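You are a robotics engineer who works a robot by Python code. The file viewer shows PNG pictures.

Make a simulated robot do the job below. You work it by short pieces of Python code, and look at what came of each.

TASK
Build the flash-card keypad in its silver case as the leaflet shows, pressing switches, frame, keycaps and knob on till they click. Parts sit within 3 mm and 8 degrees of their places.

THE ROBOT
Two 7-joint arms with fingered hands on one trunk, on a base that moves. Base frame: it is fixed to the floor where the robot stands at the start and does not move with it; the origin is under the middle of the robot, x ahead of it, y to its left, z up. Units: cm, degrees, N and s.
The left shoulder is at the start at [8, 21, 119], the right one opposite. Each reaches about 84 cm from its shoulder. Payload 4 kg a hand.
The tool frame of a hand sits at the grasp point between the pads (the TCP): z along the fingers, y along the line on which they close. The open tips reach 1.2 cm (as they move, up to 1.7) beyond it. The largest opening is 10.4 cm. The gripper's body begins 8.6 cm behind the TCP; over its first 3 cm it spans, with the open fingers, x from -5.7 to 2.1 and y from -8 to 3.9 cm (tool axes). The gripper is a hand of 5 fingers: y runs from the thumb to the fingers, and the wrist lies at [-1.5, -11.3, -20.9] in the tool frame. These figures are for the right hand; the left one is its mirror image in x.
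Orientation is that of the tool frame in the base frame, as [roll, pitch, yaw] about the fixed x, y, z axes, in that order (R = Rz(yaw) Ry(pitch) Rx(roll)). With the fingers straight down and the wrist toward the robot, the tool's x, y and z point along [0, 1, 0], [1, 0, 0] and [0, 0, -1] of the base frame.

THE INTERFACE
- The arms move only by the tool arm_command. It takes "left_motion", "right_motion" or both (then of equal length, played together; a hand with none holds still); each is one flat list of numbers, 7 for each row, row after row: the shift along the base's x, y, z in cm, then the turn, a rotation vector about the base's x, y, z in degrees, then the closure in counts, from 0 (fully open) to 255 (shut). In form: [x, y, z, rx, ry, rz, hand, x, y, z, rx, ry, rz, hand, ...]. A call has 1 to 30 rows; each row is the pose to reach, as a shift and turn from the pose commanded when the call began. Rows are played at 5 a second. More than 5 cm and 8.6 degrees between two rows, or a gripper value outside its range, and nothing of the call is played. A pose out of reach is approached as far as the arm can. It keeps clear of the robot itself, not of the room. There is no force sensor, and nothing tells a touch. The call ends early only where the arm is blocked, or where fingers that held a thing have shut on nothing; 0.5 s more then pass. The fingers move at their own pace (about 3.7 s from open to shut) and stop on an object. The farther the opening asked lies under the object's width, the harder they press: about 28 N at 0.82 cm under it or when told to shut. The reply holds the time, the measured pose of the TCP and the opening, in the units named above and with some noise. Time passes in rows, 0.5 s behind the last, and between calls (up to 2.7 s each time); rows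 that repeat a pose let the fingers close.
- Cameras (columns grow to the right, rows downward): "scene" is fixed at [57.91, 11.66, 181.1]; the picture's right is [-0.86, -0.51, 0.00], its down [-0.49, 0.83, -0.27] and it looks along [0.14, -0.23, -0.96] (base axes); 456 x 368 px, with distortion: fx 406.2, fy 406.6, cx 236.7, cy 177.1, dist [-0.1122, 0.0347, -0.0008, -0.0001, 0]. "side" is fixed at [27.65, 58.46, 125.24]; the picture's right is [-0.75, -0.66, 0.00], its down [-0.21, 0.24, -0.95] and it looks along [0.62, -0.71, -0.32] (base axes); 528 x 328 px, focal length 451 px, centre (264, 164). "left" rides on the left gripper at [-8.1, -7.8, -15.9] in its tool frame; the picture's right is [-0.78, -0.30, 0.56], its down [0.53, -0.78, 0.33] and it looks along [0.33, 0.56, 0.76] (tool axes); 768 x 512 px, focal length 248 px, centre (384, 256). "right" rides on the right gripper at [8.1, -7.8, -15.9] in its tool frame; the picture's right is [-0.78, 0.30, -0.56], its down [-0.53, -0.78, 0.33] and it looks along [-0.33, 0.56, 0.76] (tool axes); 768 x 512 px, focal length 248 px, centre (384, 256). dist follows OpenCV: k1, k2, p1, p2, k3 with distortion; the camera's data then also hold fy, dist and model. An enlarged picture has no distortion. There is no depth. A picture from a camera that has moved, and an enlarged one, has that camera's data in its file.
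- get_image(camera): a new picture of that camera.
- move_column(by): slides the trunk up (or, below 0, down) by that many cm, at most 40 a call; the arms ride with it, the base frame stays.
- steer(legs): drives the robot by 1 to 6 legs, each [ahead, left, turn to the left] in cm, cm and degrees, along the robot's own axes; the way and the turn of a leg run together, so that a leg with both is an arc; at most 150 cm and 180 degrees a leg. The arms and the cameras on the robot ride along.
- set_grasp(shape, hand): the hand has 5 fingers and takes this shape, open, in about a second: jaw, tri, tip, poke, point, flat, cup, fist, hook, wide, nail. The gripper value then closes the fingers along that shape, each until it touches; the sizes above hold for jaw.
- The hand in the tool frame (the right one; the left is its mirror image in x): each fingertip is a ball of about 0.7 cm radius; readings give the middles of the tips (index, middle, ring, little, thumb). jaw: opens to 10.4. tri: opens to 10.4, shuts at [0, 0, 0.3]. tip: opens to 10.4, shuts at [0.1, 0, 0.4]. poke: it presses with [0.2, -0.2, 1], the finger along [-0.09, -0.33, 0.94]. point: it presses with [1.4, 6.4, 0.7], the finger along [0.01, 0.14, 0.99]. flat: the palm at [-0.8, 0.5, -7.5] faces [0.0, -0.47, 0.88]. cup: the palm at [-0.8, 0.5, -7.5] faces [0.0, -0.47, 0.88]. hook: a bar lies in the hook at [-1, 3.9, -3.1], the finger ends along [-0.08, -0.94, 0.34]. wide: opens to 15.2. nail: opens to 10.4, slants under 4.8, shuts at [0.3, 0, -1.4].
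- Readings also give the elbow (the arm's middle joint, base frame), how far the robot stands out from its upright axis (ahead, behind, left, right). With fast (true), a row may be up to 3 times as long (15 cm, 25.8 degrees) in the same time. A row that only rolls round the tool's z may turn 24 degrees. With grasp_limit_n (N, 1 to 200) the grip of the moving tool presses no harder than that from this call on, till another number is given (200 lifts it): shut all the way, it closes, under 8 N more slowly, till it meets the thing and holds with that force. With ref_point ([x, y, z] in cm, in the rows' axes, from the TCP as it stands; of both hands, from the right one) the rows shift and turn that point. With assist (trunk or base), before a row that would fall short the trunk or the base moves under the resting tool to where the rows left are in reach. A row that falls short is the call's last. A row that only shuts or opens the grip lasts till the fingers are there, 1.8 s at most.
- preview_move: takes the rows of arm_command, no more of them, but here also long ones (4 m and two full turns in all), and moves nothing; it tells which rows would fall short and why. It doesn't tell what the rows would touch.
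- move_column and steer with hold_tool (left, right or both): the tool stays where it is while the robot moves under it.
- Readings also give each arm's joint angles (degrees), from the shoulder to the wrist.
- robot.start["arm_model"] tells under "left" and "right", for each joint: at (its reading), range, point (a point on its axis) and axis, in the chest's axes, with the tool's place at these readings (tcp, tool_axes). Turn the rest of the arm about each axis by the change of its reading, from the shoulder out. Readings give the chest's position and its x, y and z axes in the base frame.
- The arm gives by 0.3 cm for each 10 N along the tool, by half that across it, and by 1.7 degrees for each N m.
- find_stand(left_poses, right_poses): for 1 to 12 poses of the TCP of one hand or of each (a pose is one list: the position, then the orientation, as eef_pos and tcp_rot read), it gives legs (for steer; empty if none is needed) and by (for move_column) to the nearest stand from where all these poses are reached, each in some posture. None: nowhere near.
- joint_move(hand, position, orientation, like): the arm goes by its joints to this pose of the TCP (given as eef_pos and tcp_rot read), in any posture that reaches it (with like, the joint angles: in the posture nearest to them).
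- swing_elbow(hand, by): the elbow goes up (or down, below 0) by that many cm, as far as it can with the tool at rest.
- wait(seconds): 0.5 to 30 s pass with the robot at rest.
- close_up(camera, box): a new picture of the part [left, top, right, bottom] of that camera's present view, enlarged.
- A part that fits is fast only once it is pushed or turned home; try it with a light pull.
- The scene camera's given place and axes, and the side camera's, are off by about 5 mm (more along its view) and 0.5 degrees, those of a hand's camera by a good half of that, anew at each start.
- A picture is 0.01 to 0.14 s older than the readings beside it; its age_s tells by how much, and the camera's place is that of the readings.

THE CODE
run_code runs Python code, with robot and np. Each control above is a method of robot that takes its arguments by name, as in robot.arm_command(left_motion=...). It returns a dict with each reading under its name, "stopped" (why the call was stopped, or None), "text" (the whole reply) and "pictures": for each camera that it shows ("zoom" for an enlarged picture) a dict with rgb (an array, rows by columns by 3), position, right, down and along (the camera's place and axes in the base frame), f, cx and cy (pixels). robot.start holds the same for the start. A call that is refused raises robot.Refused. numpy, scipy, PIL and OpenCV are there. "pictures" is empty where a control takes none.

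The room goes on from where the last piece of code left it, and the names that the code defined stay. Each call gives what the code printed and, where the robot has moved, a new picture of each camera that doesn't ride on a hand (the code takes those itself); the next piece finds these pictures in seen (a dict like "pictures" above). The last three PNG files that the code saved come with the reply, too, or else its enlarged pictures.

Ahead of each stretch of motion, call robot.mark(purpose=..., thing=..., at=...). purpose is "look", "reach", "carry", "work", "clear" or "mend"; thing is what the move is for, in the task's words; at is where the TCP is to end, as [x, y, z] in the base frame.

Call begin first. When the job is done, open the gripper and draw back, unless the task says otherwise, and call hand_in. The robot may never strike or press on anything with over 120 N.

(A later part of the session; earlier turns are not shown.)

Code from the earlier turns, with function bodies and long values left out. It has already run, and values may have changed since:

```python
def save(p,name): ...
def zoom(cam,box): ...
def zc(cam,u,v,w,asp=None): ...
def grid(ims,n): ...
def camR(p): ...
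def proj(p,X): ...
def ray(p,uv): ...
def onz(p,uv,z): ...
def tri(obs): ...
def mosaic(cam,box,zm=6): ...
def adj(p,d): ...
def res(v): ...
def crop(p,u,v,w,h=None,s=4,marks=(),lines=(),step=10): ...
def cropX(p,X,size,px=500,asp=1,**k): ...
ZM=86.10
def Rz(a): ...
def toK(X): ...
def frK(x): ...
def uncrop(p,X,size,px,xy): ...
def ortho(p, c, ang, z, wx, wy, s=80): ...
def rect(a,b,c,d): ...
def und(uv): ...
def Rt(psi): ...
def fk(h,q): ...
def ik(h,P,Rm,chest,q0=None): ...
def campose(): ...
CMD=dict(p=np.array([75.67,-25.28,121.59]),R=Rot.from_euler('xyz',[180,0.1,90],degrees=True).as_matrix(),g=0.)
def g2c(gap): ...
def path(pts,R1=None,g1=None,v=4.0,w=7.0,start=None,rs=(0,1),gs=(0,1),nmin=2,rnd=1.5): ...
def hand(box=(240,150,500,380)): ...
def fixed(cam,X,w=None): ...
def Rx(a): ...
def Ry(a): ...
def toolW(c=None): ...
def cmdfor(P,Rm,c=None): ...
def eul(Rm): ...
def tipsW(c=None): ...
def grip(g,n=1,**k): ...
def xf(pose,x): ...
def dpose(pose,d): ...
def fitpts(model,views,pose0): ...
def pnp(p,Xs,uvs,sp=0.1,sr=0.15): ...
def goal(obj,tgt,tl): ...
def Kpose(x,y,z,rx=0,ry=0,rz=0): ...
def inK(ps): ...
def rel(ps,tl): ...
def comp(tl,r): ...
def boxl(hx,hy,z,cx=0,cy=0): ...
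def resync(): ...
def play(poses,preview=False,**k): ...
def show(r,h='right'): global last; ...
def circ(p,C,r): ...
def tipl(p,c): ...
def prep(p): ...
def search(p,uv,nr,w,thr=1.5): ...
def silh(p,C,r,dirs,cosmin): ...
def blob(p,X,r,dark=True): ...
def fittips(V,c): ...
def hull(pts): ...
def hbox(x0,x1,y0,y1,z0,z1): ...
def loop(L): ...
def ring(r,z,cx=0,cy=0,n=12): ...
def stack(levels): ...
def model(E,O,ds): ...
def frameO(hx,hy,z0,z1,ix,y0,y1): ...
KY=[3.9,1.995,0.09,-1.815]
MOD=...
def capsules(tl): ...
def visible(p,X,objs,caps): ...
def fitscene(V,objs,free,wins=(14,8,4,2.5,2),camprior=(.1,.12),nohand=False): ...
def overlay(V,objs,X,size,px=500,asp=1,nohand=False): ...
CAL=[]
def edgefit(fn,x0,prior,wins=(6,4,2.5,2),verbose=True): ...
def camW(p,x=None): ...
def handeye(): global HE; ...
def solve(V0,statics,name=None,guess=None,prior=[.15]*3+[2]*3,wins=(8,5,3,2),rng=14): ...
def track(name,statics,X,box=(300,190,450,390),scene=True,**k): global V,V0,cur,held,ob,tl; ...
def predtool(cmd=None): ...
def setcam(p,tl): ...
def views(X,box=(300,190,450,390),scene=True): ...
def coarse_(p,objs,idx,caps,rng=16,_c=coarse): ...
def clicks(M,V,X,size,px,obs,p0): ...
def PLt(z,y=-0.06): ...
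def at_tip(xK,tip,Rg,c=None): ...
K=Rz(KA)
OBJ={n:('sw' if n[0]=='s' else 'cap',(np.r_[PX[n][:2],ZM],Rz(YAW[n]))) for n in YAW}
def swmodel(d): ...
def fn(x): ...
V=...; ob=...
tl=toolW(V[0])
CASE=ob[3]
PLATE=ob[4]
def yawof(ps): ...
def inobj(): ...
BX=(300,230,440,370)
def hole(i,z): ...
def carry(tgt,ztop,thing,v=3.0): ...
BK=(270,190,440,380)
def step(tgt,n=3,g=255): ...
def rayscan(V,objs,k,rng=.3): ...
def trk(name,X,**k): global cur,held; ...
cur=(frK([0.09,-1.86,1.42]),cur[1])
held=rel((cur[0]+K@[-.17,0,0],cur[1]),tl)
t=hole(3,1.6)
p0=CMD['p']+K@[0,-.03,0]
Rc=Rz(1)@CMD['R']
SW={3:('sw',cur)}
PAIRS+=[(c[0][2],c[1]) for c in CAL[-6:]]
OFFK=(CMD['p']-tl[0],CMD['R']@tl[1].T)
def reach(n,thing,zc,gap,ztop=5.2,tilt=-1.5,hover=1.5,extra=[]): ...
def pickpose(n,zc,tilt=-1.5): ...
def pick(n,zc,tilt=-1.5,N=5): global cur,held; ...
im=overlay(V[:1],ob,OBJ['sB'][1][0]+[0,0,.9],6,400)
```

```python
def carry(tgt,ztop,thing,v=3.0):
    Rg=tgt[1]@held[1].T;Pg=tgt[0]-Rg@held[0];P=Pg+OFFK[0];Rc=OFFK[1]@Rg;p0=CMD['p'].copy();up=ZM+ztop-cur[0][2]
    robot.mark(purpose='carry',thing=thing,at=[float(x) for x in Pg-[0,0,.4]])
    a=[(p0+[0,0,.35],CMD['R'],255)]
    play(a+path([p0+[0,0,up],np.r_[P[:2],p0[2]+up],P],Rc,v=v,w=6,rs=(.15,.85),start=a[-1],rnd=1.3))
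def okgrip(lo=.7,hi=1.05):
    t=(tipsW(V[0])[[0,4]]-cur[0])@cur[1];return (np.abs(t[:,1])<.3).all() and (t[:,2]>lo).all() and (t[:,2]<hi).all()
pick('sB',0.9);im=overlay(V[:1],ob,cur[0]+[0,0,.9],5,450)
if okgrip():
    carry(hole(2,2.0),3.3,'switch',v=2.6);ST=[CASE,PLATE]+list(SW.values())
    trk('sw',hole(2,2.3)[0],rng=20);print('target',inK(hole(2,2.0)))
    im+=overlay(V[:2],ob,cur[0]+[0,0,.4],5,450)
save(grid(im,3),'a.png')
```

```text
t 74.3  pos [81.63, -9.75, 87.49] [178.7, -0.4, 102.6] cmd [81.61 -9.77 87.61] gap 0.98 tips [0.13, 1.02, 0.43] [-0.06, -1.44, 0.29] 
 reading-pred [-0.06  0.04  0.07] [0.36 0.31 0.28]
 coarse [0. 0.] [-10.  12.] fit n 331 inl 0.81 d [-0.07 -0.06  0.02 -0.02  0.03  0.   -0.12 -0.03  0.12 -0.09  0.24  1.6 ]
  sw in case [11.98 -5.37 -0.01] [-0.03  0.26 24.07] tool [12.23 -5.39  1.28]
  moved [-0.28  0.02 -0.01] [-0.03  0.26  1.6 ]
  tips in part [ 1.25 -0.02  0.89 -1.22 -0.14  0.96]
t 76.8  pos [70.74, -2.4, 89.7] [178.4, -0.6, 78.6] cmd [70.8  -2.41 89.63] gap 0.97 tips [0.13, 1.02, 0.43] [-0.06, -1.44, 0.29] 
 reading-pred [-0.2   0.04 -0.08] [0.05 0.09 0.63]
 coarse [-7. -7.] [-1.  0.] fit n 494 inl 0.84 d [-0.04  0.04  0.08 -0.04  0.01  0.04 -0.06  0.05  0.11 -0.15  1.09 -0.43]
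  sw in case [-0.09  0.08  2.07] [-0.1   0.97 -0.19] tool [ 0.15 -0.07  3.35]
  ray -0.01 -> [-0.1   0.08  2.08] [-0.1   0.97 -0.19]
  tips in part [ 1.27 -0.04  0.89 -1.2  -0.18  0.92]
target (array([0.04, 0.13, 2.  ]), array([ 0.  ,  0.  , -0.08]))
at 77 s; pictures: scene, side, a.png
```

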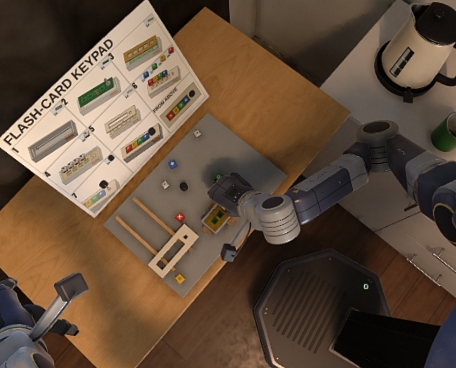

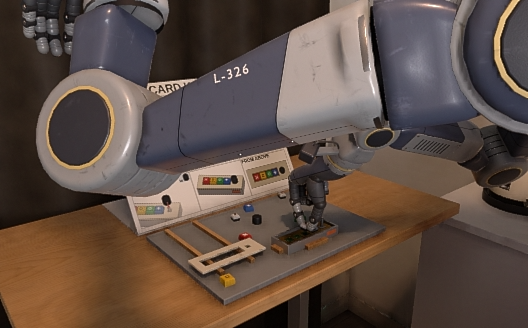

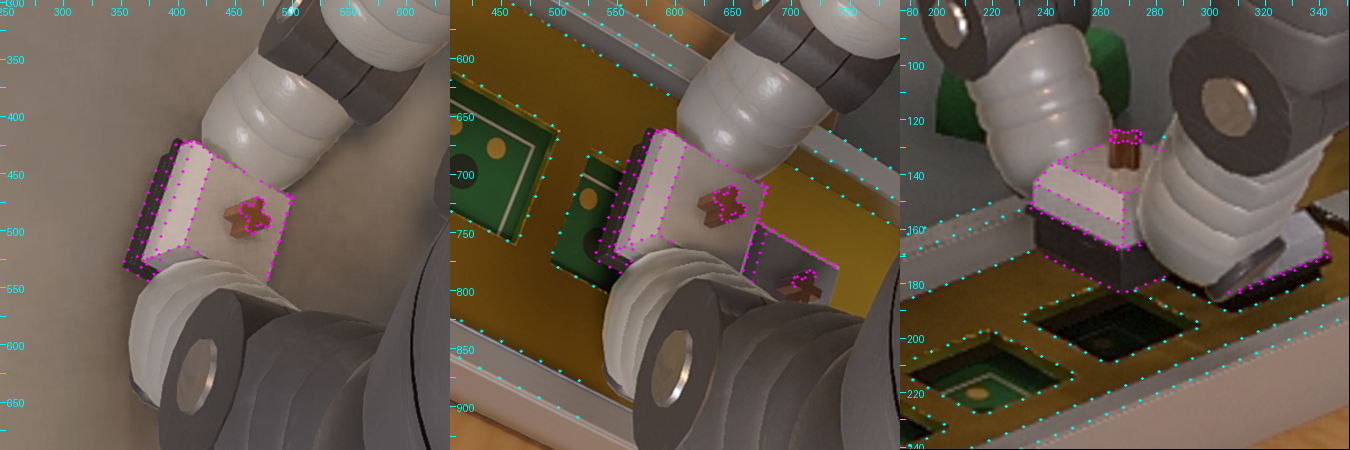

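```python
def lower_soft(tgt,soft,dx=0):
    P,Rc=goal(cur,(tgt[0]+K@[dx,0,0],tgt[1]),tl);dz=CMD['p'][2]-P[2]
    play([(P+[0,0,dz*.5],Rc,255),(P,Rc,255),(P,Rc,g2c(soft))])
lower_soft(hole(2,1.58),1.28,-.05)
trk('sw',hole(2,2.3)[0],rng=20);print('target',inK(hole(2,1.58)),toK(tipsW(V[0])[[0,4]]))
save(grid(overlay(V,ob,cur[0]+[0,0,.6],5,450),3),'a.png')
```

```text
t 77.7  pos [70.85, -2.4, 89.06] [177.3, -0.9, 78.5] cmd [70.87 -2.37 89.13] gap 1.05 tips [0.13, 1.12, 0.4] [-0.02, -1.65, 0.28] 
 reading-pred [ 0.02  0.11 -0.16] [ 0.31 -0.12 -0.2 ]
 coarse [-1. -1.] [-1.  2.] fit n 527 inl 0.82 d [ 0.01  0.02 -0.03 -0.02 -0.04 -0.1   0.08 -0.05 -0.12 -0.33 -1.53 -0.23]
  sw in case [0.05 0.09 1.43] [ 0.09 -1.59 -0.39] tool [ 0.21 -0.02  2.82]
  ray 0.0 -> [0.05 0.09 1.43] [ 0.09 -1.59 -0.39]
  tips in part [ 1.33  0.01  1.   -1.44 -0.1   1.07]
target (array([0.04, 0.13, 1.58]), array([ 0.  ,  0.  , -0.08])) [[ 1.35  0.09  2.47]
 [-1.43 -0.    2.46]]
at 78 s; pictures: scene, side, a.png
```

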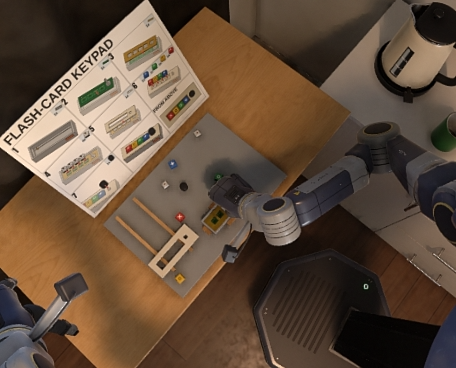

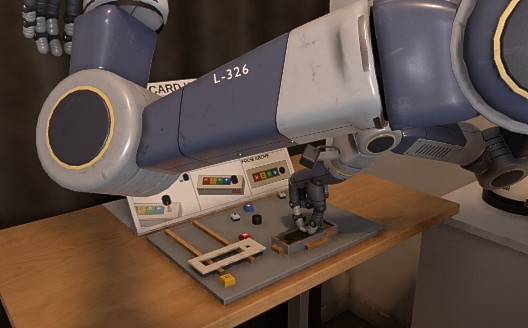

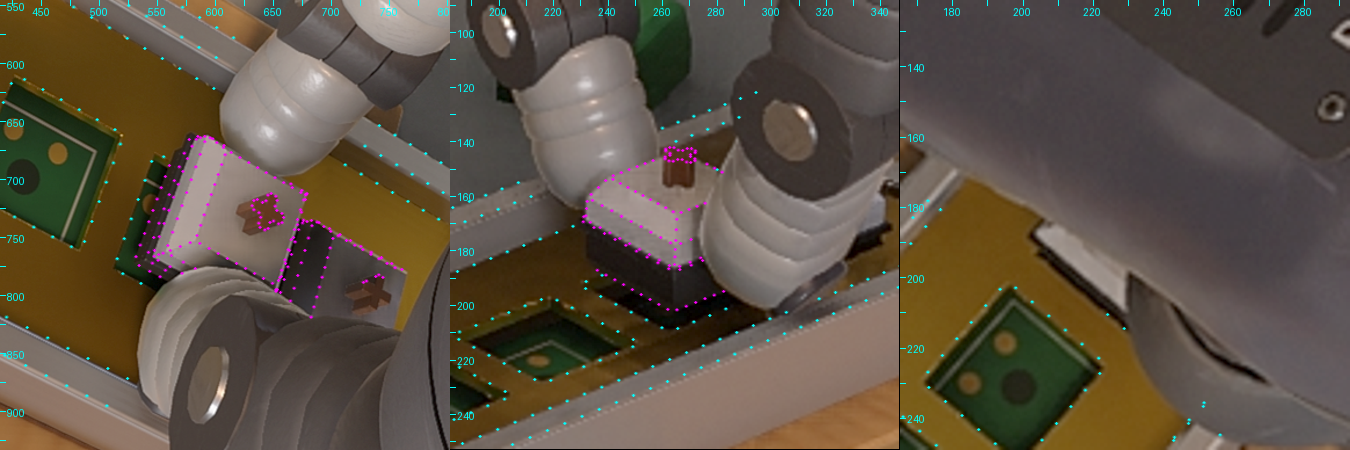

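```python
def release(tgt,thing,g1=2.2,g2=2.5,corr=True):
    robot.mark(purpose='clear',thing=thing,at=[float(x) for x in tl[0]+[0,0,.3]])
    d=(tgt[0]-xf(cur,[0,0,.3]))*[1,1,0];dy=yawof(tgt)-yawof(cur);rows=[];p0=CMD['p'].copy();Rc=CMD['R']
    if corr and(np.linalg.norm(d)>.045 or abs(dy)>1.5): p0=p0+d*.85;Rc=Rz(dy*.7)@Rc;rows=[(p0,Rc,CMD['g'])]
    print('  release corr',d,round(dy,1))
    play(rows+[(p0+[0,0,.03],Rc,g2c(g1)),(p0+[0,0,.25],Rc,g2c(g2))])
def checksw(i):
    trk('sw',hole(i,2.3)[0],guess=hole(i,0.92),rng=8,prior=[.15]*3+[6]*3)
    m=MOD['sw'];v=visible(V[0],xf(cur,m['P']),ob,capsules(tl));X=xf(cur,m['P'][v]);uv=proj(V[0],X);tg=proj(V[0],X+.01*m['T'][v]@cur[1].T)-uv;tg/=np.linalg.norm(tg,axis=1,keepdims=True)
    q,ok=search(V[0],uv,tg[:,::-1]*[1,-1],3);fr=(ok&(np.linalg.norm(q-uv,axis=1)<1.2)).mean();print('  match',fr.round(2))
    good=fr>.5 and abs(toK(cur[0])[2]-.92)<.12
    if good: SW[i]=('sw',cur)
    return good
OFFK=(CMD['p']-tl[0],CMD['R']@tl[1].T)
release(hole(2,0),'switch',corr=False)
good=checksw(2);im=overlay(V[:2],ob,hole(2,1.8)[0],5,400)
if good:
    reach('sA','switch',0.9,2.6,extra=[OBJ['sB'],OBJ['blue']]);im+=overlay(V[:1],ob,OBJ['sA'][1][0]+[0,0,.9],6,400)+[cropX(V[1],OBJ['sA'][1][0]+[0,0,1.5],6,400,lines=tipl(V[1],V[0]))]
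save(grid(im,4),'a.png')
```

```text
release corr [ 0.01  0.04 -0.  ] 0.3
t 78.8  pos [70.82, -2.29, 89.27] [177.4, -0.9, 78.6] cmd [70.87 -2.37 89.38] gap 3.13 tips [-0.04, 1.96, 0.41] [0.0, -2.74, 0.27] 
 reading-pred [ 0.08  0.18 -0.15] [0.17 0.03 0.09]
 coarse [0. 5.] [2. 0.] fit n 664 inl 0.77 d [-0.01 -0.02 -0.02  0.12 -0.11 -0.19 -0.   -0.02 -0.03 -0.44 -0.12  0.15]
  sw in case [0.04 0.09 0.9 ] [-0.41 -0.19  0.07] tool [0.26 0.02 3.05]
  ray 0.01 -> [0.05 0.08 0.89] [-0.41 -0.19  0.07]
  tips in part [ 2.19 -0.16  1.84 -2.5   0.    1.77]
  match 0.83
t 81.5  pos [86.58, -15.15, 89.0] [178.7, 0.2, 64.3] cmd [ 86.39 -15.17  89.09] gap 2.6 tips [-0.04, 1.96, 0.41] [-0.01, -2.11, 0.26] 
 reading-pred [ 0.06 -0.12 -0.15] [-0.14  0.57 -0.04]
 coarse [0. 6.] None fit n 156 inl 0.82 d [-0.02  0.01  0.01 -0.04 -0.01  0.09]
  tool [ 86.13 -15.24  88.82] [178.84   0.41  64.32] in case [17.92 -9.86  2.72]
  tips [ 2.12 -0.09  2.35 -1.95 -0.07  2.41]
at 82 s; pictures: scene, side, a.png
```

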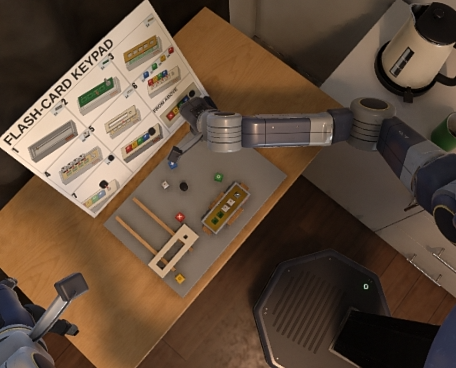

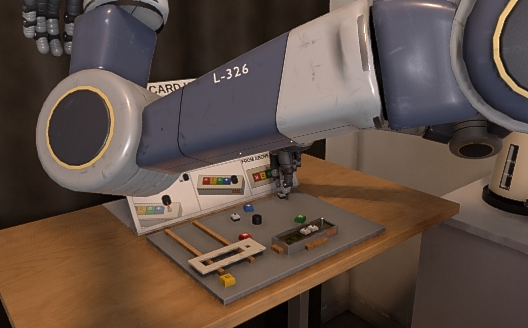

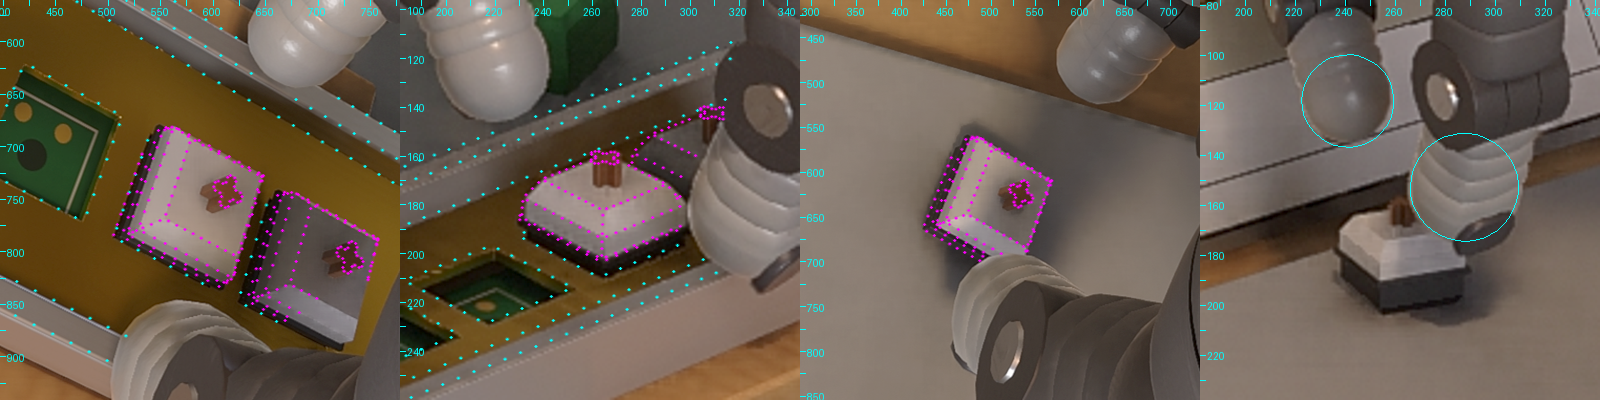

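```python
def hole(i,z): ps=PLATE[1];return (np.r_[xf(ps,[0,KY[i]-.03,0])[:2],ZM+z],Rz(yawof(ps)))
def fetch_switch(n,i):
    global ST,OFFK
    pick(n,0.9);im=overlay(V[:1],ob,cur[0]+[0,0,.9],5,400)
    if okgrip():
        carry(hole(i,2.0),3.3,'switch',v=2.8);ST=[CASE,PLATE]+list(SW.values())
        trk('sw',hole(i,2.3)[0],rng=20);im+=overlay(V[:1],ob,cur[0]+[0,0,.4],5,400)
        if okgrip(hi=1.1) and np.linalg.norm(cur[0]-hole(i,2.0)[0])<.45 and np.abs(inK(cur)[1]).max()<4:
            lower_soft(hole(i,1.58),1.28,-.04)
            trk('sw',hole(i,2.3)[0],rng=20);print('target',inK(hole(i,1.58)),toK(tipsW(V[0])[[0,4]]));OFFK=(CMD['p']-tl[0],CMD['R']@tl[1].T)
            im+=overlay(V[:2],ob,cur[0]+[0,0,.6],5,400)
    save(grid(im,4),'a.png')
fetch_switch('sA',1)
```

```text
t 84.1  pos [86.3, -15.11, 87.62] [178.5, -0.1, 64.3] cmd [ 86.29 -15.12  87.63] gap 1.06 tips [0.06, 1.32, 0.37] [-0.03, -1.09, 0.3] 
 reading-pred [-0.08  0.06 -0.04] [-0.06  0.05 -0.03]
 coarse [0. 0.] [ 0. -6.] fit n 195 inl 0.88 d [-0.02 -0.01  0.05 -0.02  0.01 -0.01  0.   -0.07 -0.02 -0.06  0.5   1.76]
  sw in case [17.88 -9.81  0.01] [ -0.26   0.43 -13.77] tool [17.78 -9.84  1.31]
  moved [ 0.09 -0.02  0.01] [-0.26  0.43  1.76]
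  tips in part [ 1.24 -0.03  0.97 -1.18 -0.05  0.96]
t 87.4  pos [70.84, -0.29, 89.55] [178.2, -0.3, 78.0] cmd [70.95 -0.38 89.61] gap 0.9 tips [0.12, 1.18, 0.43] [-0.03, -1.09, 0.3] 
 reading-pred [ 0.06  0.18 -0.04] [-0.1  -0.26  0.1 ]
 coarse [ 6. -7.] [-4.  2.] fit n 399 inl 0.76 d [-0.04  0.03  0.07  0.11 -0.15 -0.25 -0.02 -0.04 -0.04  0.43  3.34  0.29]
  sw in case [0.08 2.13 1.76] [-0.36  3.45  0.19] tool [-0.01  2.11  3.21]
  ray 0.0 -> [0.08 2.13 1.76] [-0.36  3.45  0.19]
  tips in part [ 1.04  0.05  1.12 -1.23 -0.    1.04]
at 87 s; pictures: scene, side, a.png
```

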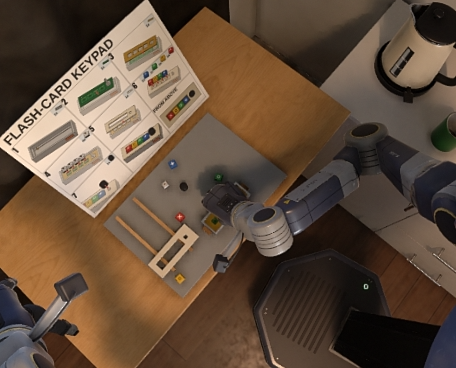

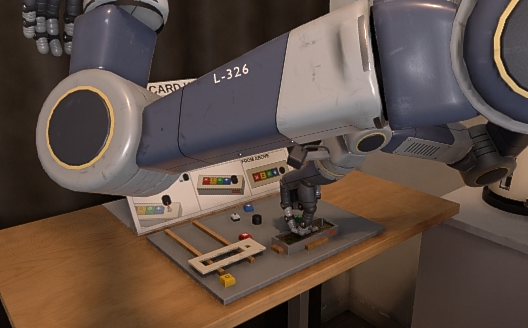

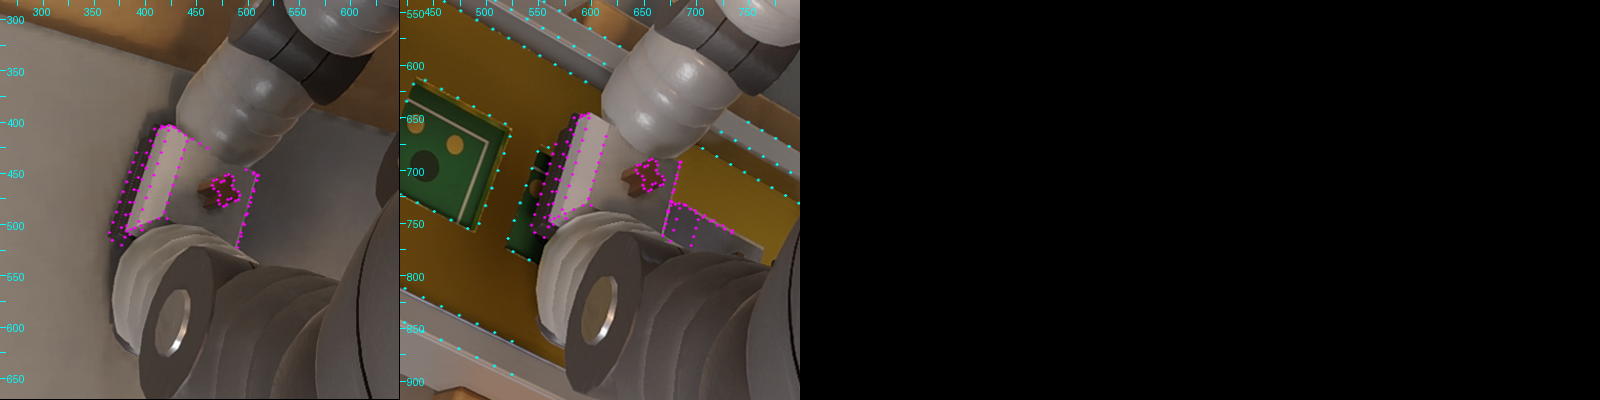

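```python
t=hole(1,1.40);lower_soft((t[0],t[1]@Ry(1.5)),1.28,0)
trk('sw',hole(1,2.3)[0],rng=20);print('target',inK(hole(1,1.58)),toK(tipsW(V[0])[[0,4]]));OFFK=(CMD['p']-tl[0],CMD['R']@tl[1].T)
save(grid(overlay(V,ob,cur[0]+[0,0,.6],5,420),3),'a.png')
```

```text
t 88.5  pos [70.73, -0.39, 89.28] [176.1, -0.5, 77.6] cmd [70.85 -0.49 89.25] gap 1.18 tips [0.05, 1.29, 0.39] [0.02, -1.3, 0.34] 
 reading-pred [-0.08 -0.08 -0.02] [-0.14 -0.01 -0.01]
 coarse [-11.   3.] [-20.   8.] fit n 390 inl 0.71 d [ 0.02  0.02  0.01 -0.    0.01 -0.09 -0.04 -0.09 -0.05 -3.27  2.43 -0.17]
  sw in case [-0.07  1.96  1.25] [-3.71  3.28 -0.41] tool [-0.04  1.89  2.95]
  ray 0.1 -> [-0.03  1.92  1.17] [-3.71  3.28 -0.41]
  tips in part [ 1.22 -0.12  1.55 -1.36 -0.04  1.28]
target (array([0.04, 2.01, 1.58]), array([ 0.  ,  0.  , -0.08])) [[ 1.27  1.89  2.65]
 [-1.31  1.97  2.52]]
at 88 s; pictures: scene, side, a.png
```

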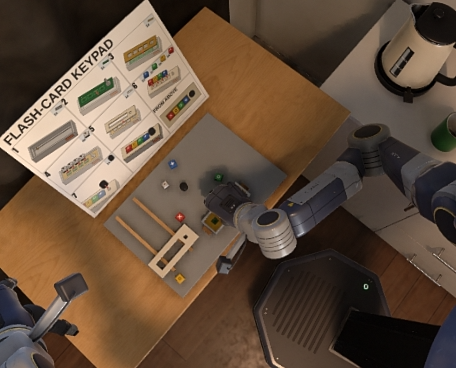

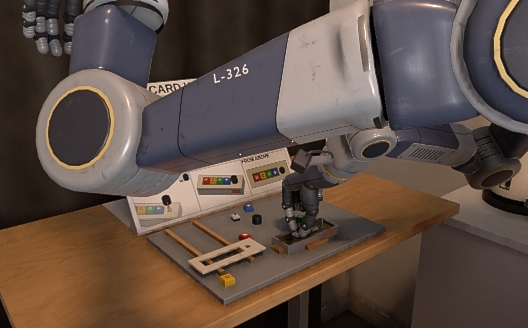

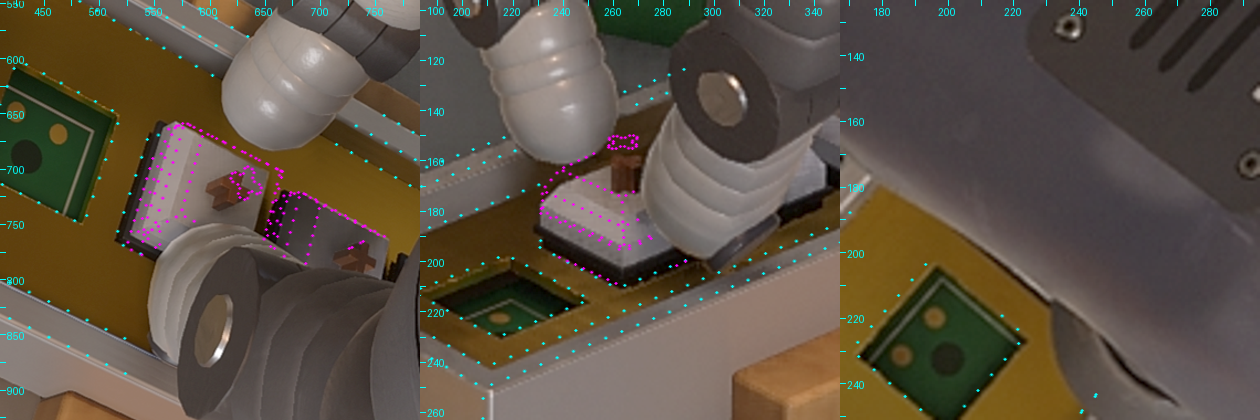

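```python
CAL.pop();good=checksw(1);im=overlay(V[:2],ob,hole(1,1.8)[0],5,400)
if good:
    robot.mark(purpose='clear',thing='switch',at=[float(x) for x in tl[0]+[0,0,1.5]])
    reach('sC','switch',0.85,2.6,extra=[OBJ['red']]);im+=overlay(V[:1],ob,OBJ['sC'][1][0]+[0,0,.9],6,400)+[cropX(V[1],OBJ['sC'][1][0]+[0,0,1.5],6,400,lines=tipl(V[1],V[0]))]
save(grid(im,4),'a.png')
```

```text
reading-pred [-0.08 -0.08 -0.02] [-0.14 -0.01 -0.01]
 coarse [-11.   3.] [ 1. -1.] fit n 437 inl 0.72 d [ 0.01  0.02  0.   -0.   -0.03 -0.09  0.01 -0.01 -0.02 -0.46  0.37  0.15]
  sw in case [0.06 1.99 0.91] [-0.52  0.28  0.07] tool [-0.04  1.89  2.95]
  ray 0.03 -> [0.07 1.98 0.89] [-0.52  0.28  0.07]
  tips in part [ 1.19 -0.12  1.77 -1.39 -0.03  1.63]
  match 0.83
t 90.8  pos [86.25, -0.13, 88.83] [178.6, -0.2, 69.5] cmd [86.16 -0.05 89.01] gap 2.56 tips [0.07, 1.9, 0.4] [-0.02, -2.14, 0.33] 
 reading-pred [ 0.06 -0.08 -0.19] [-0.04  0.1   0.43]
 coarse [-3.  8.] None fit n 157 inl 0.85 d [ 0.   -0.02 -0.06 -0.02 -0.    0.07]
  tool [85.98 -0.14 88.7 ] [178.58   0.13  69.47] in case [15.11  4.98  2.6 ]
  tips [ 2.1   0.01  2.25 -1.94 -0.11  2.22]
at 91 s; pictures: scene, side, a.png
```

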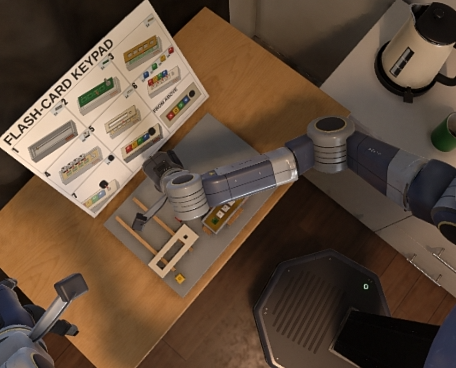

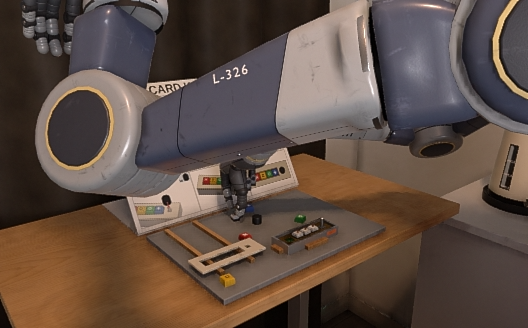

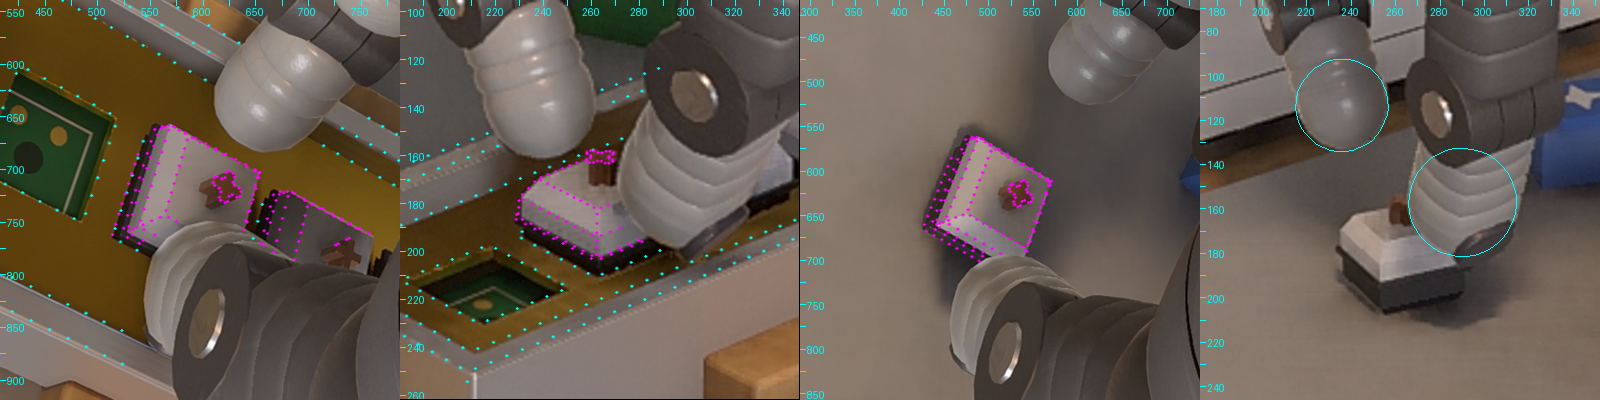

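```python
def fetch_switch(n,i):
    global ST,OFFK
    pick(n,0.83);im=overlay(V[:1],ob,cur[0]+[0,0,.9],5,400)
    if okgrip(hi=.97):
        carry(hole(i,2.0),3.3,'switch',v=2.8);ST=[CASE,PLATE]+list(SW.values())
        trk('sw',hole(i,2.3)[0],rng=20);im+=overlay(V[:1],ob,cur[0]+[0,0,.4],5,400)
        if okgrip(hi=1.1) and np.linalg.norm(cur[0]-hole(i,2.0)[0])<.45 and np.abs(inK(cur)[1]).max()<4:
            lower_soft(hole(i,toK(cur[0])[2]+2.5-toK(tipsW(V[0])[4])[2]),1.28,-.04)
            trk('sw',hole(i,2.3)[0],rng=20);print('target',inK(hole(i,1.58)),toK(tipsW(V[0])[[0,4]]));OFFK=(CMD['p']-tl[0],CMD['R']@tl[1].T)
            im+=overlay(V[:2],ob,cur[0]+[0,0,.6],5,400)
    save(grid(im,4),'a.png')
fetch_switch('sC',0)
```

```text
t 93.1  pos [86.18, 0.03, 87.44] [178.8, -0.1, 69.0] cmd [86.01  0.03 87.6 ] gap 0.87 tips [0.06, 1.07, 0.39] [-0.05, -1.27, 0.28] 
 reading-pred [-0.1  -0.09 -0.04] [-0.07  0.22 -0.03]
 coarse [0. 0.] [-4.  7.] fit n 179 inl 0.88 d [ 0.04 -0.02  0.05 -0.03 -0.02  0.01  0.06 -0.05  0.03 -0.16  0.1   2.05]
  sw in case [14.91  5.06 -0.03] [-0.19  0.04 -8.75] tool [14.99  5.    1.24]
  moved [-0.01 -0.03 -0.03] [-0.19  0.04  2.05]
  tips in part [ 1.17 -0.02  0.91 -1.18 -0.05  0.96]
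t 95.5  pos [71.41, 1.42, 89.48] [178.5, 0.0, 77.8] cmd [71.37  1.42 89.57] gap 0.83 tips [0.06, 1.07, 0.39] [-0.05, -1.27, 0.28] 
 reading-pred [-0.21  0.13  0.11] [-0.22  0.1  -0.34]
 coarse [1. 3.] [-1. -1.] fit n 343 inl 0.74 d [ 0.02 -0.03 -0.05  0.07 -0.06 -0.07  0.01 -0.03 -0.11  0.29  1.09 -1.23]
  sw in case [0.11 3.92 1.85] [-0.21  1.21 -1.15] tool [0.2  3.89 3.18]
  ray 0.0 -> [0.11 3.92 1.85] [-0.21  1.21 -1.15]
  tips in part [ 1.15  0.    0.99 -1.2  -0.07  0.99]
t 96.6  pos [71.19, 1.45, 89.11] [177.4, -0.6, 79.0] cmd [71.23  1.43 89.2 ] gap 1.15 tips [0.02, 1.29, 0.38] [0.03, -1.49, 0.29] 
 reading-pred [-0.09  0.02  0.05] [ 0.22 -0.12  0.09]
 coarse [-6.  3.] [1. 1.] fit n 381 inl 0.75 d [-0.03 -0.03  0.01  0.09 -0.09 -0.06  0.02 -0.    0.    0.08 -2.36  0.3 ]
  sw in case [0.06 3.86 1.56] [ 0.59 -2.34  0.24] tool [0.09 3.82 2.88]
  ray 0.0 -> [0.06 3.86 1.56] [ 0.59 -2.34  0.24]
  tips in part [ 1.38 -0.04  0.95 -1.4   0.03  1.02]
target (array([0.04, 3.91, 1.58]), array([ 0.  ,  0.  , -0.08])) [[ 1.4   3.81  2.57]
 [-1.38  3.87  2.52]]
at 97 s; pictures: scene, side, a.png
```

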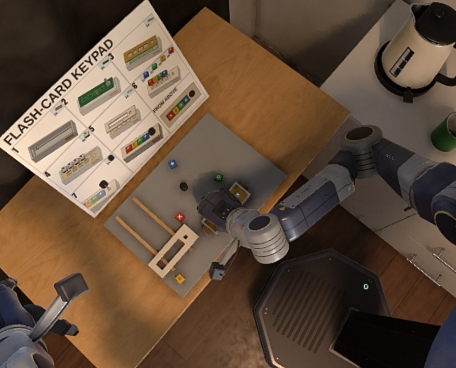

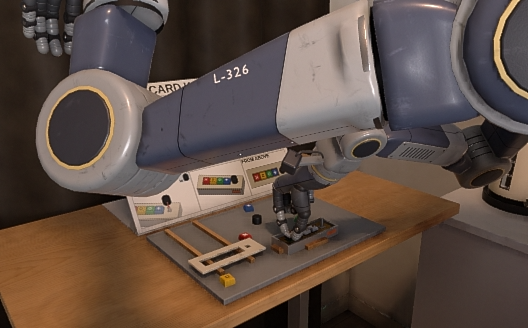

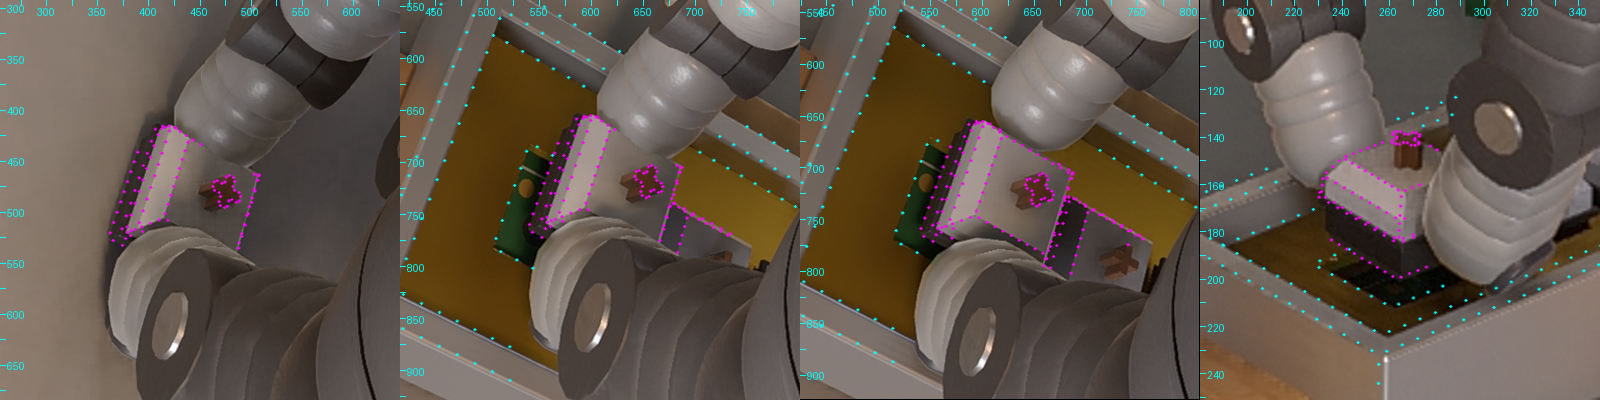

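```python
release(hole(0,0),'switch')
good=checksw(0);im=overlay(V[:2],ob,hole(0,1.8)[0],5,400)
if good:
    play(path([CMD['p']+[0,0,1.8]],v=1.5))
    robot.mark(purpose='work',thing='switch',at=[float(x) for x in hole(0,3.2)[0]])
    show(robot.set_grasp(shape='poke',hand='right'));CMD['g']=0.;print(last['right_fingertips'])
    ST=[CASE,PLATE]+list(SW.values());track(None,ST,hole(1,3.5)[0],box=BK,scene=False)
    im+=[cropX(p,hole(0,3.5)[0],9,400,lines=tipl(p,V[0])) for p in V]
save(grid(im,4),'a.png')
```

```text
release corr [ 0.    0.06 -0.  ] -0.3
t 98.0  pos [71.31, 1.63, 89.37] [177.4, -0.6, 79.0] cmd [71.23  1.48 89.45] gap 2.56 tips [-0.01, 2.05, 0.36] [-0.06, -2.32, 0.27] 
 reading-pred [-0.06  0.11  0.04] [0.05 0.03 0.3 ]
 coarse [9. 4.] [-2. -1.] fit n 518 inl 0.81 d [-0.03 -0.   -0.    0.   -0.04  0.03 -0.   -0.   -0.01 -0.24  0.07  1.61]
  sw in case [0.04 3.94 0.9 ] [-0.25  0.03  1.53] tool [0.08 4.   3.09]
  ray 0.01 -> [0.05 3.93 0.89] [-0.25  0.03  1.53]
  tips in part [ 2.09 -0.04  1.94 -2.27  0.11  1.81]
  match 0.91
t 98.8  pos [71.3, 1.46, 91.05] [177.3, -0.6, 78.9] cmd [71.23  1.48 91.25] gap 2.37 tips [-0.01, 2.05, 0.36] [0.03, -2.05, 0.27] 
t 100.4  pos [71.28, 1.47, 91.01] [177.4, -0.6, 78.9] cmd [71.23  1.48 91.25] gap 0.03 tips [0.2, 0.5, 0.37] [1.18, 0.01, -3.87] 
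[[0.2, 0.5, 0.37], [-0.87, -0.27, -4.37], [-2.48, -0.66, -4.89], [-3.71, -0.82, -5.54], [1.18, 0.01, -3.87]]
 reading-pred [-0.13 -0.04  0.02] [0.02 0.   0.13]
 coarse [-4. -9.] None fit n 435 inl 0.66 d [-0.01  0.05  0.08  0.01 -0.02 -0.13]
  tool [70.88  1.51 91.06] [177.19  -0.37  78.64] in case [-0.05  3.92  4.96]
at 100 s; pictures: scene, side, a.png
```

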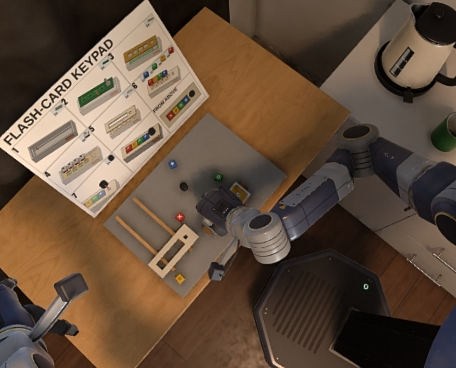

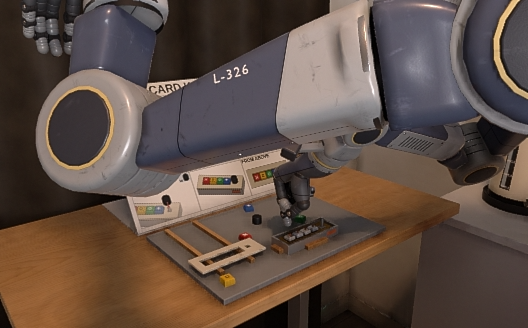

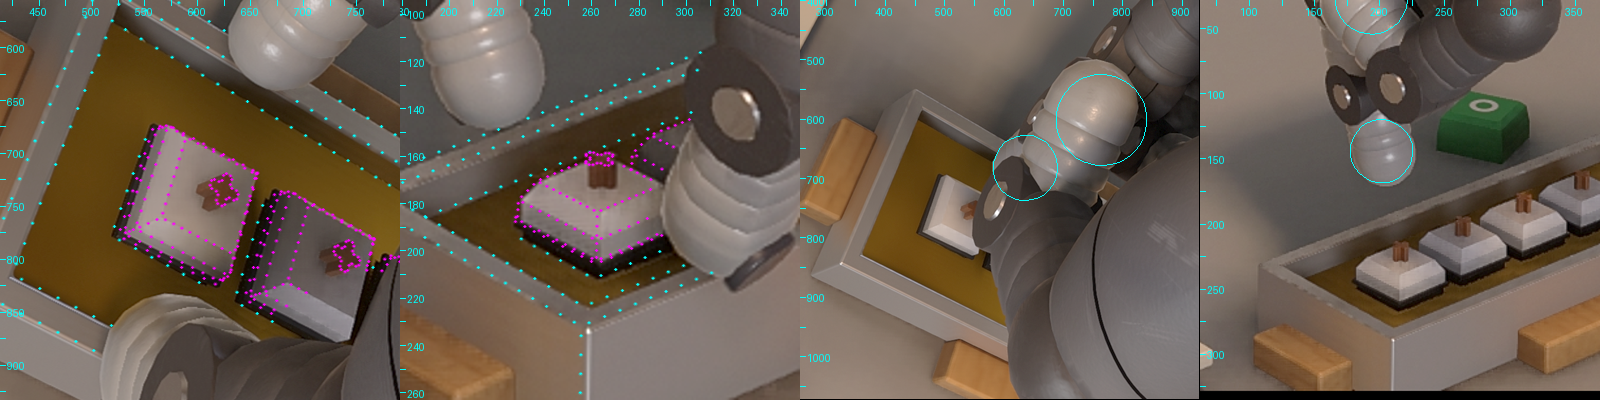

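```python
ix=np.array(last['right_fingertips'][0]);Rp=tl[1]
def fingercmd(X): return CMD['p']+(np.asarray(X)-Rp@ix)-predtool()[0][0]
def swpos(i,z): return np.r_[SW[i][1][0][:2],ZM+z]
PO=fingercmd(np.zeros(3))
def rows(Xs): return [(PO+X,CMD['R'],CMD['g']) for X in Xs]
S_before=fixed('side',frK([0,1,2]))
play(rows([swpos(0,z) for z in(4.1,3.4,3.0,2.65,2.35)]))
nc=len(CAL);track(None,[CASE,PLATE],frK([0,1,2]),box=BK,scene=False);del CAL[nc:]
print('tip',toK(tipsW(V[0])[0]),'give',tl[0]-predtool()[0][0])
save(grid([cropX(p,frK([0,2.9,2.2]),6,600,.75) for p in (S_before,V[1])],2),'a.png')
```

```text
t 101.9  pos [70.99, 1.34, 89.46] [176.7, -0.7, 78.9] cmd [70.78  1.38 88.99] gap 0.03 tips [0.17, -0.12, 0.29] [0.56, -0.37, -4.12] 
 reading-pred [0.06 0.   0.54] [ 0.26 -0.42  0.15]
 coarse [-14.   0.] None fit n 79 inl 0.71 d [-0.   -0.03  0.02  0.07 -0.03 -0.14]
  tool [70.44  1.22 88.96] [177.03  -0.58  78.57] in case [-0.43  3.56  2.86]
tip [-0.53  3.73  2.57] give [ 0.01 -0.19  0.17]
at 102 s; pictures: scene, side, a.png
```

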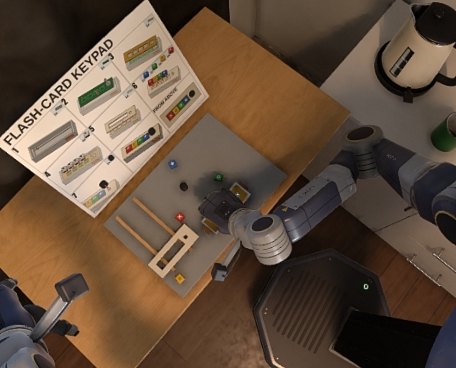

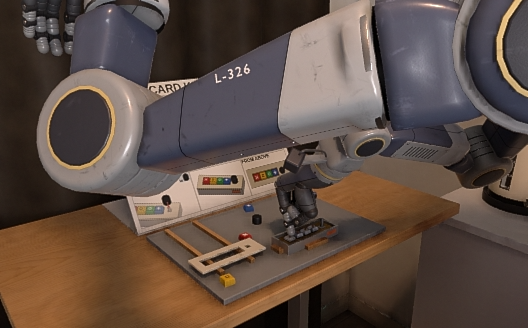

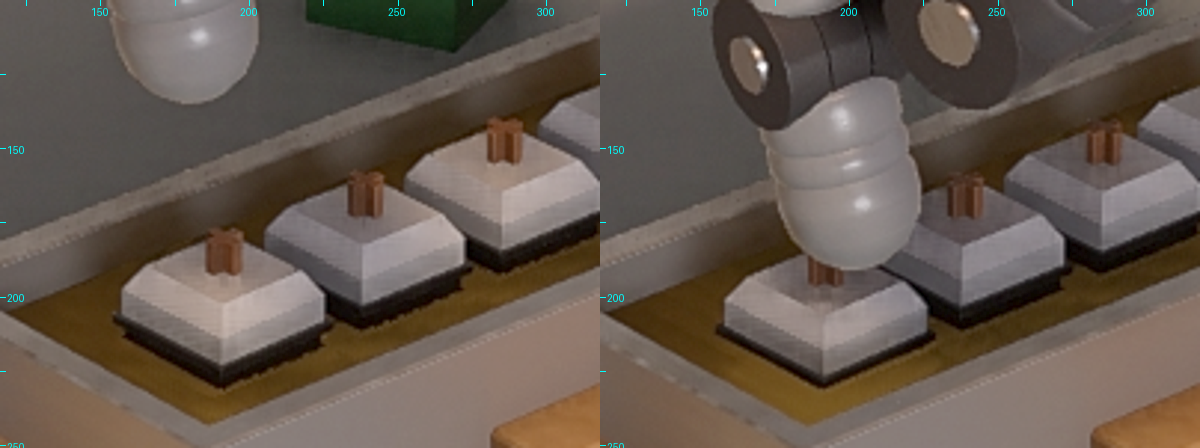

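```python
a=rows([swpos(0,3.0),swpos(0,3.5)]);PO=PO+Rp@(ix-[0.2,-0.1,0.33]);ix=np.array([0.2,-0.1,0.33])
robot.mark(purpose='work',thing='switch',at=[float(x) for x in swpos(1,3.2)])
play(a+rows([(swpos(0,3.75)+swpos(1,3.75))/2,swpos(1,3.6)]))
track(None,[CASE,PLATE],frK([0,1,2]),box=BK,scene=False);print('tip',toK(tipsW(V[0])[0]),toK(swpos(1,3.6)))
save(grid([cropX(p,frK([0,2.5,2.4]),7,600,.8,lines=tipl(p,V[0])[:1]) for p in V],2),'a.png')
```

```text
t 103.2  pos [70.9, -0.63, 90.27] [177.2, -0.7, 79.0] cmd [71.05 -0.66 90.22] gap 0.03 tips [0.17, 0.03, 0.32] [0.56, -0.37, -4.12] 
 reading-pred [ 0.03  0.06 -0.1 ] [ 0.17 -0.    0.23]
 coarse [1. 5.] None fit n 227 inl 0.67 d [ 0.04 -0.01 -0.06 -0.02 -0.   -0.14]
  tool [70.78 -0.63 89.98] [177.2   -0.42  78.6 ] in case [0.23 1.8  3.88]
tip [0.28 1.98 3.57] [0.07 1.98 3.6 ]
at 103 s; pictures: scene, side, a.png
```

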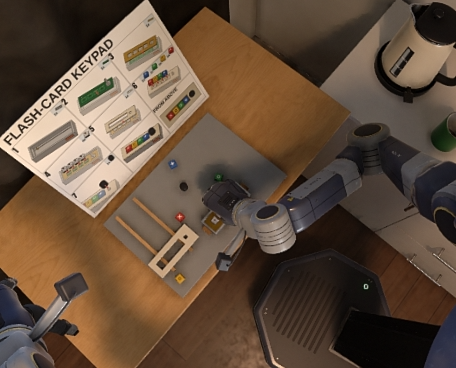

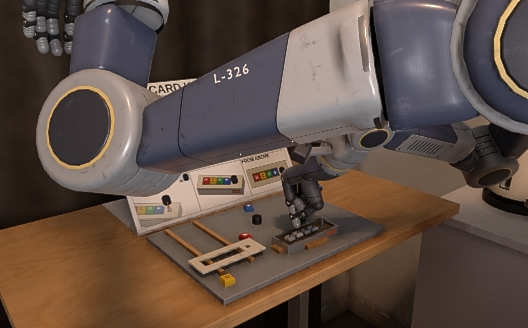

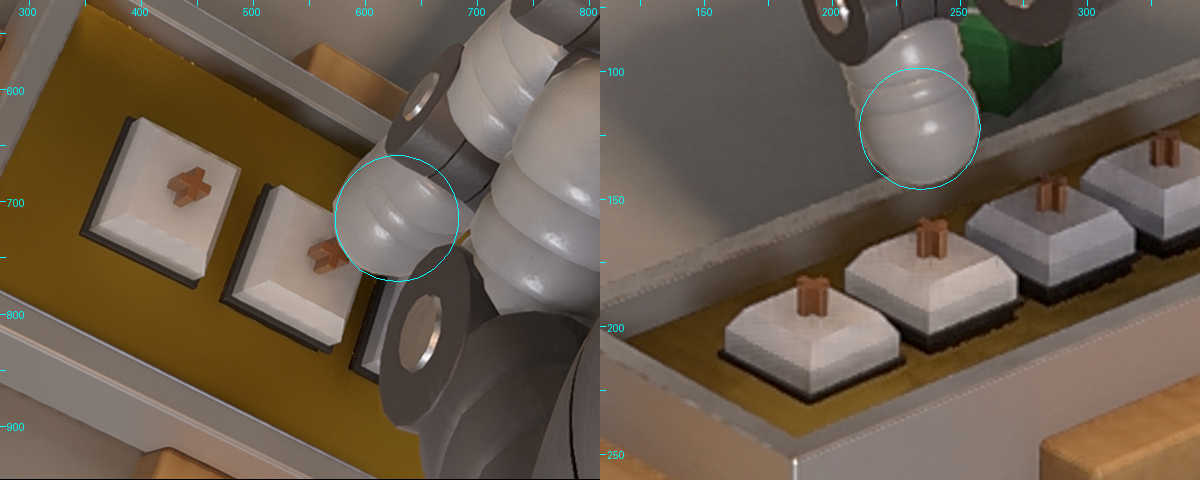

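```python
ix=np.array([0.17,-0.04,0.32]);Rp=tl[1];PO=fingercmd(np.zeros(3))
Xs=[]
for i in(1,2,3):
    Xs+=[swpos(i,z) for z in(3.15,2.7,2.35,2.33,3.0)]
    Xs+=[swpos(i,3.55)*.8+swpos(i+1,3.55)*.2,swpos(i,3.6)*.1+swpos(i+1,3.6)*.9] if i<3 else [swpos(i,4.0),swpos(i,5.2)+K@[0,.5,0]]
robot.mark(purpose='work',thing='switches',at=[float(x) for x in swpos(3,3.2)])
play(rows(Xs))
SWs=[('sw',(np.r_[SW[i][1][0][:2],ZM+.83],Rz(yawof(SW[i][1])))) for i in range(4)]
track(None,[CASE,PLATE],frK([0,1,2]),box=(220,150,440,380),scene=False)
V,ob=fitscene(V,[CASE,PLATE]+SWs,{i:[.05,.05,.15,1,1,2] for i in range(2,6)},wins=(8,5,3,2))
for o in ob[2:]: print(*inK(o[1]))
save(grid([cropX(p,frK([0,1,2.0]),10,800,.7) for p in V],2),'a.png')
```

```text
t 107.7  pos [70.5, -3.63, 91.72] [177.3, -0.6, 79.0] cmd [70.29 -3.85 91.86] gap 0.03 tips [0.27, -0.02, 0.28] [0.56, -0.37, -4.12] 
 reading-pred [0.08 0.14 0.05] [0.03 0.11 0.26]
 coarse [-1.  8.] None fit n 409 inl 0.65 d [ 0.03  0.02 -0.04 -0.06  0.04 -0.01]
  tool [70.15 -3.77 91.64] [177.27  -0.36  78.7 ] in case [ 0.16 -1.4   5.54]
 fit n 1504 inl 0.81 d [-0.06 -0.11 -0.04  0.15 -0.14  0.12 -0.02 -0.04 -0.06  0.3  -0.    0.2  -0.04 -0.01 -0.06 -0.25 -0.02  0.05 -0.02 -0.02 -0.07  0.07 -0.14  0.25 -0.01 -0.04
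 -0.07  0.35 -0.21  0.37]
[0.03 3.88 0.77] [0.3  0.04 1.73]
[0.03 1.96 0.77] [-0.24 -0.06  0.11]
[0.03 0.06 0.76] [ 0.1  -0.12  0.32]
[ 0.03 -1.84  0.76] [ 0.39 -0.14  0.28]
at 108 s; pictures: scene, side, a.png
```

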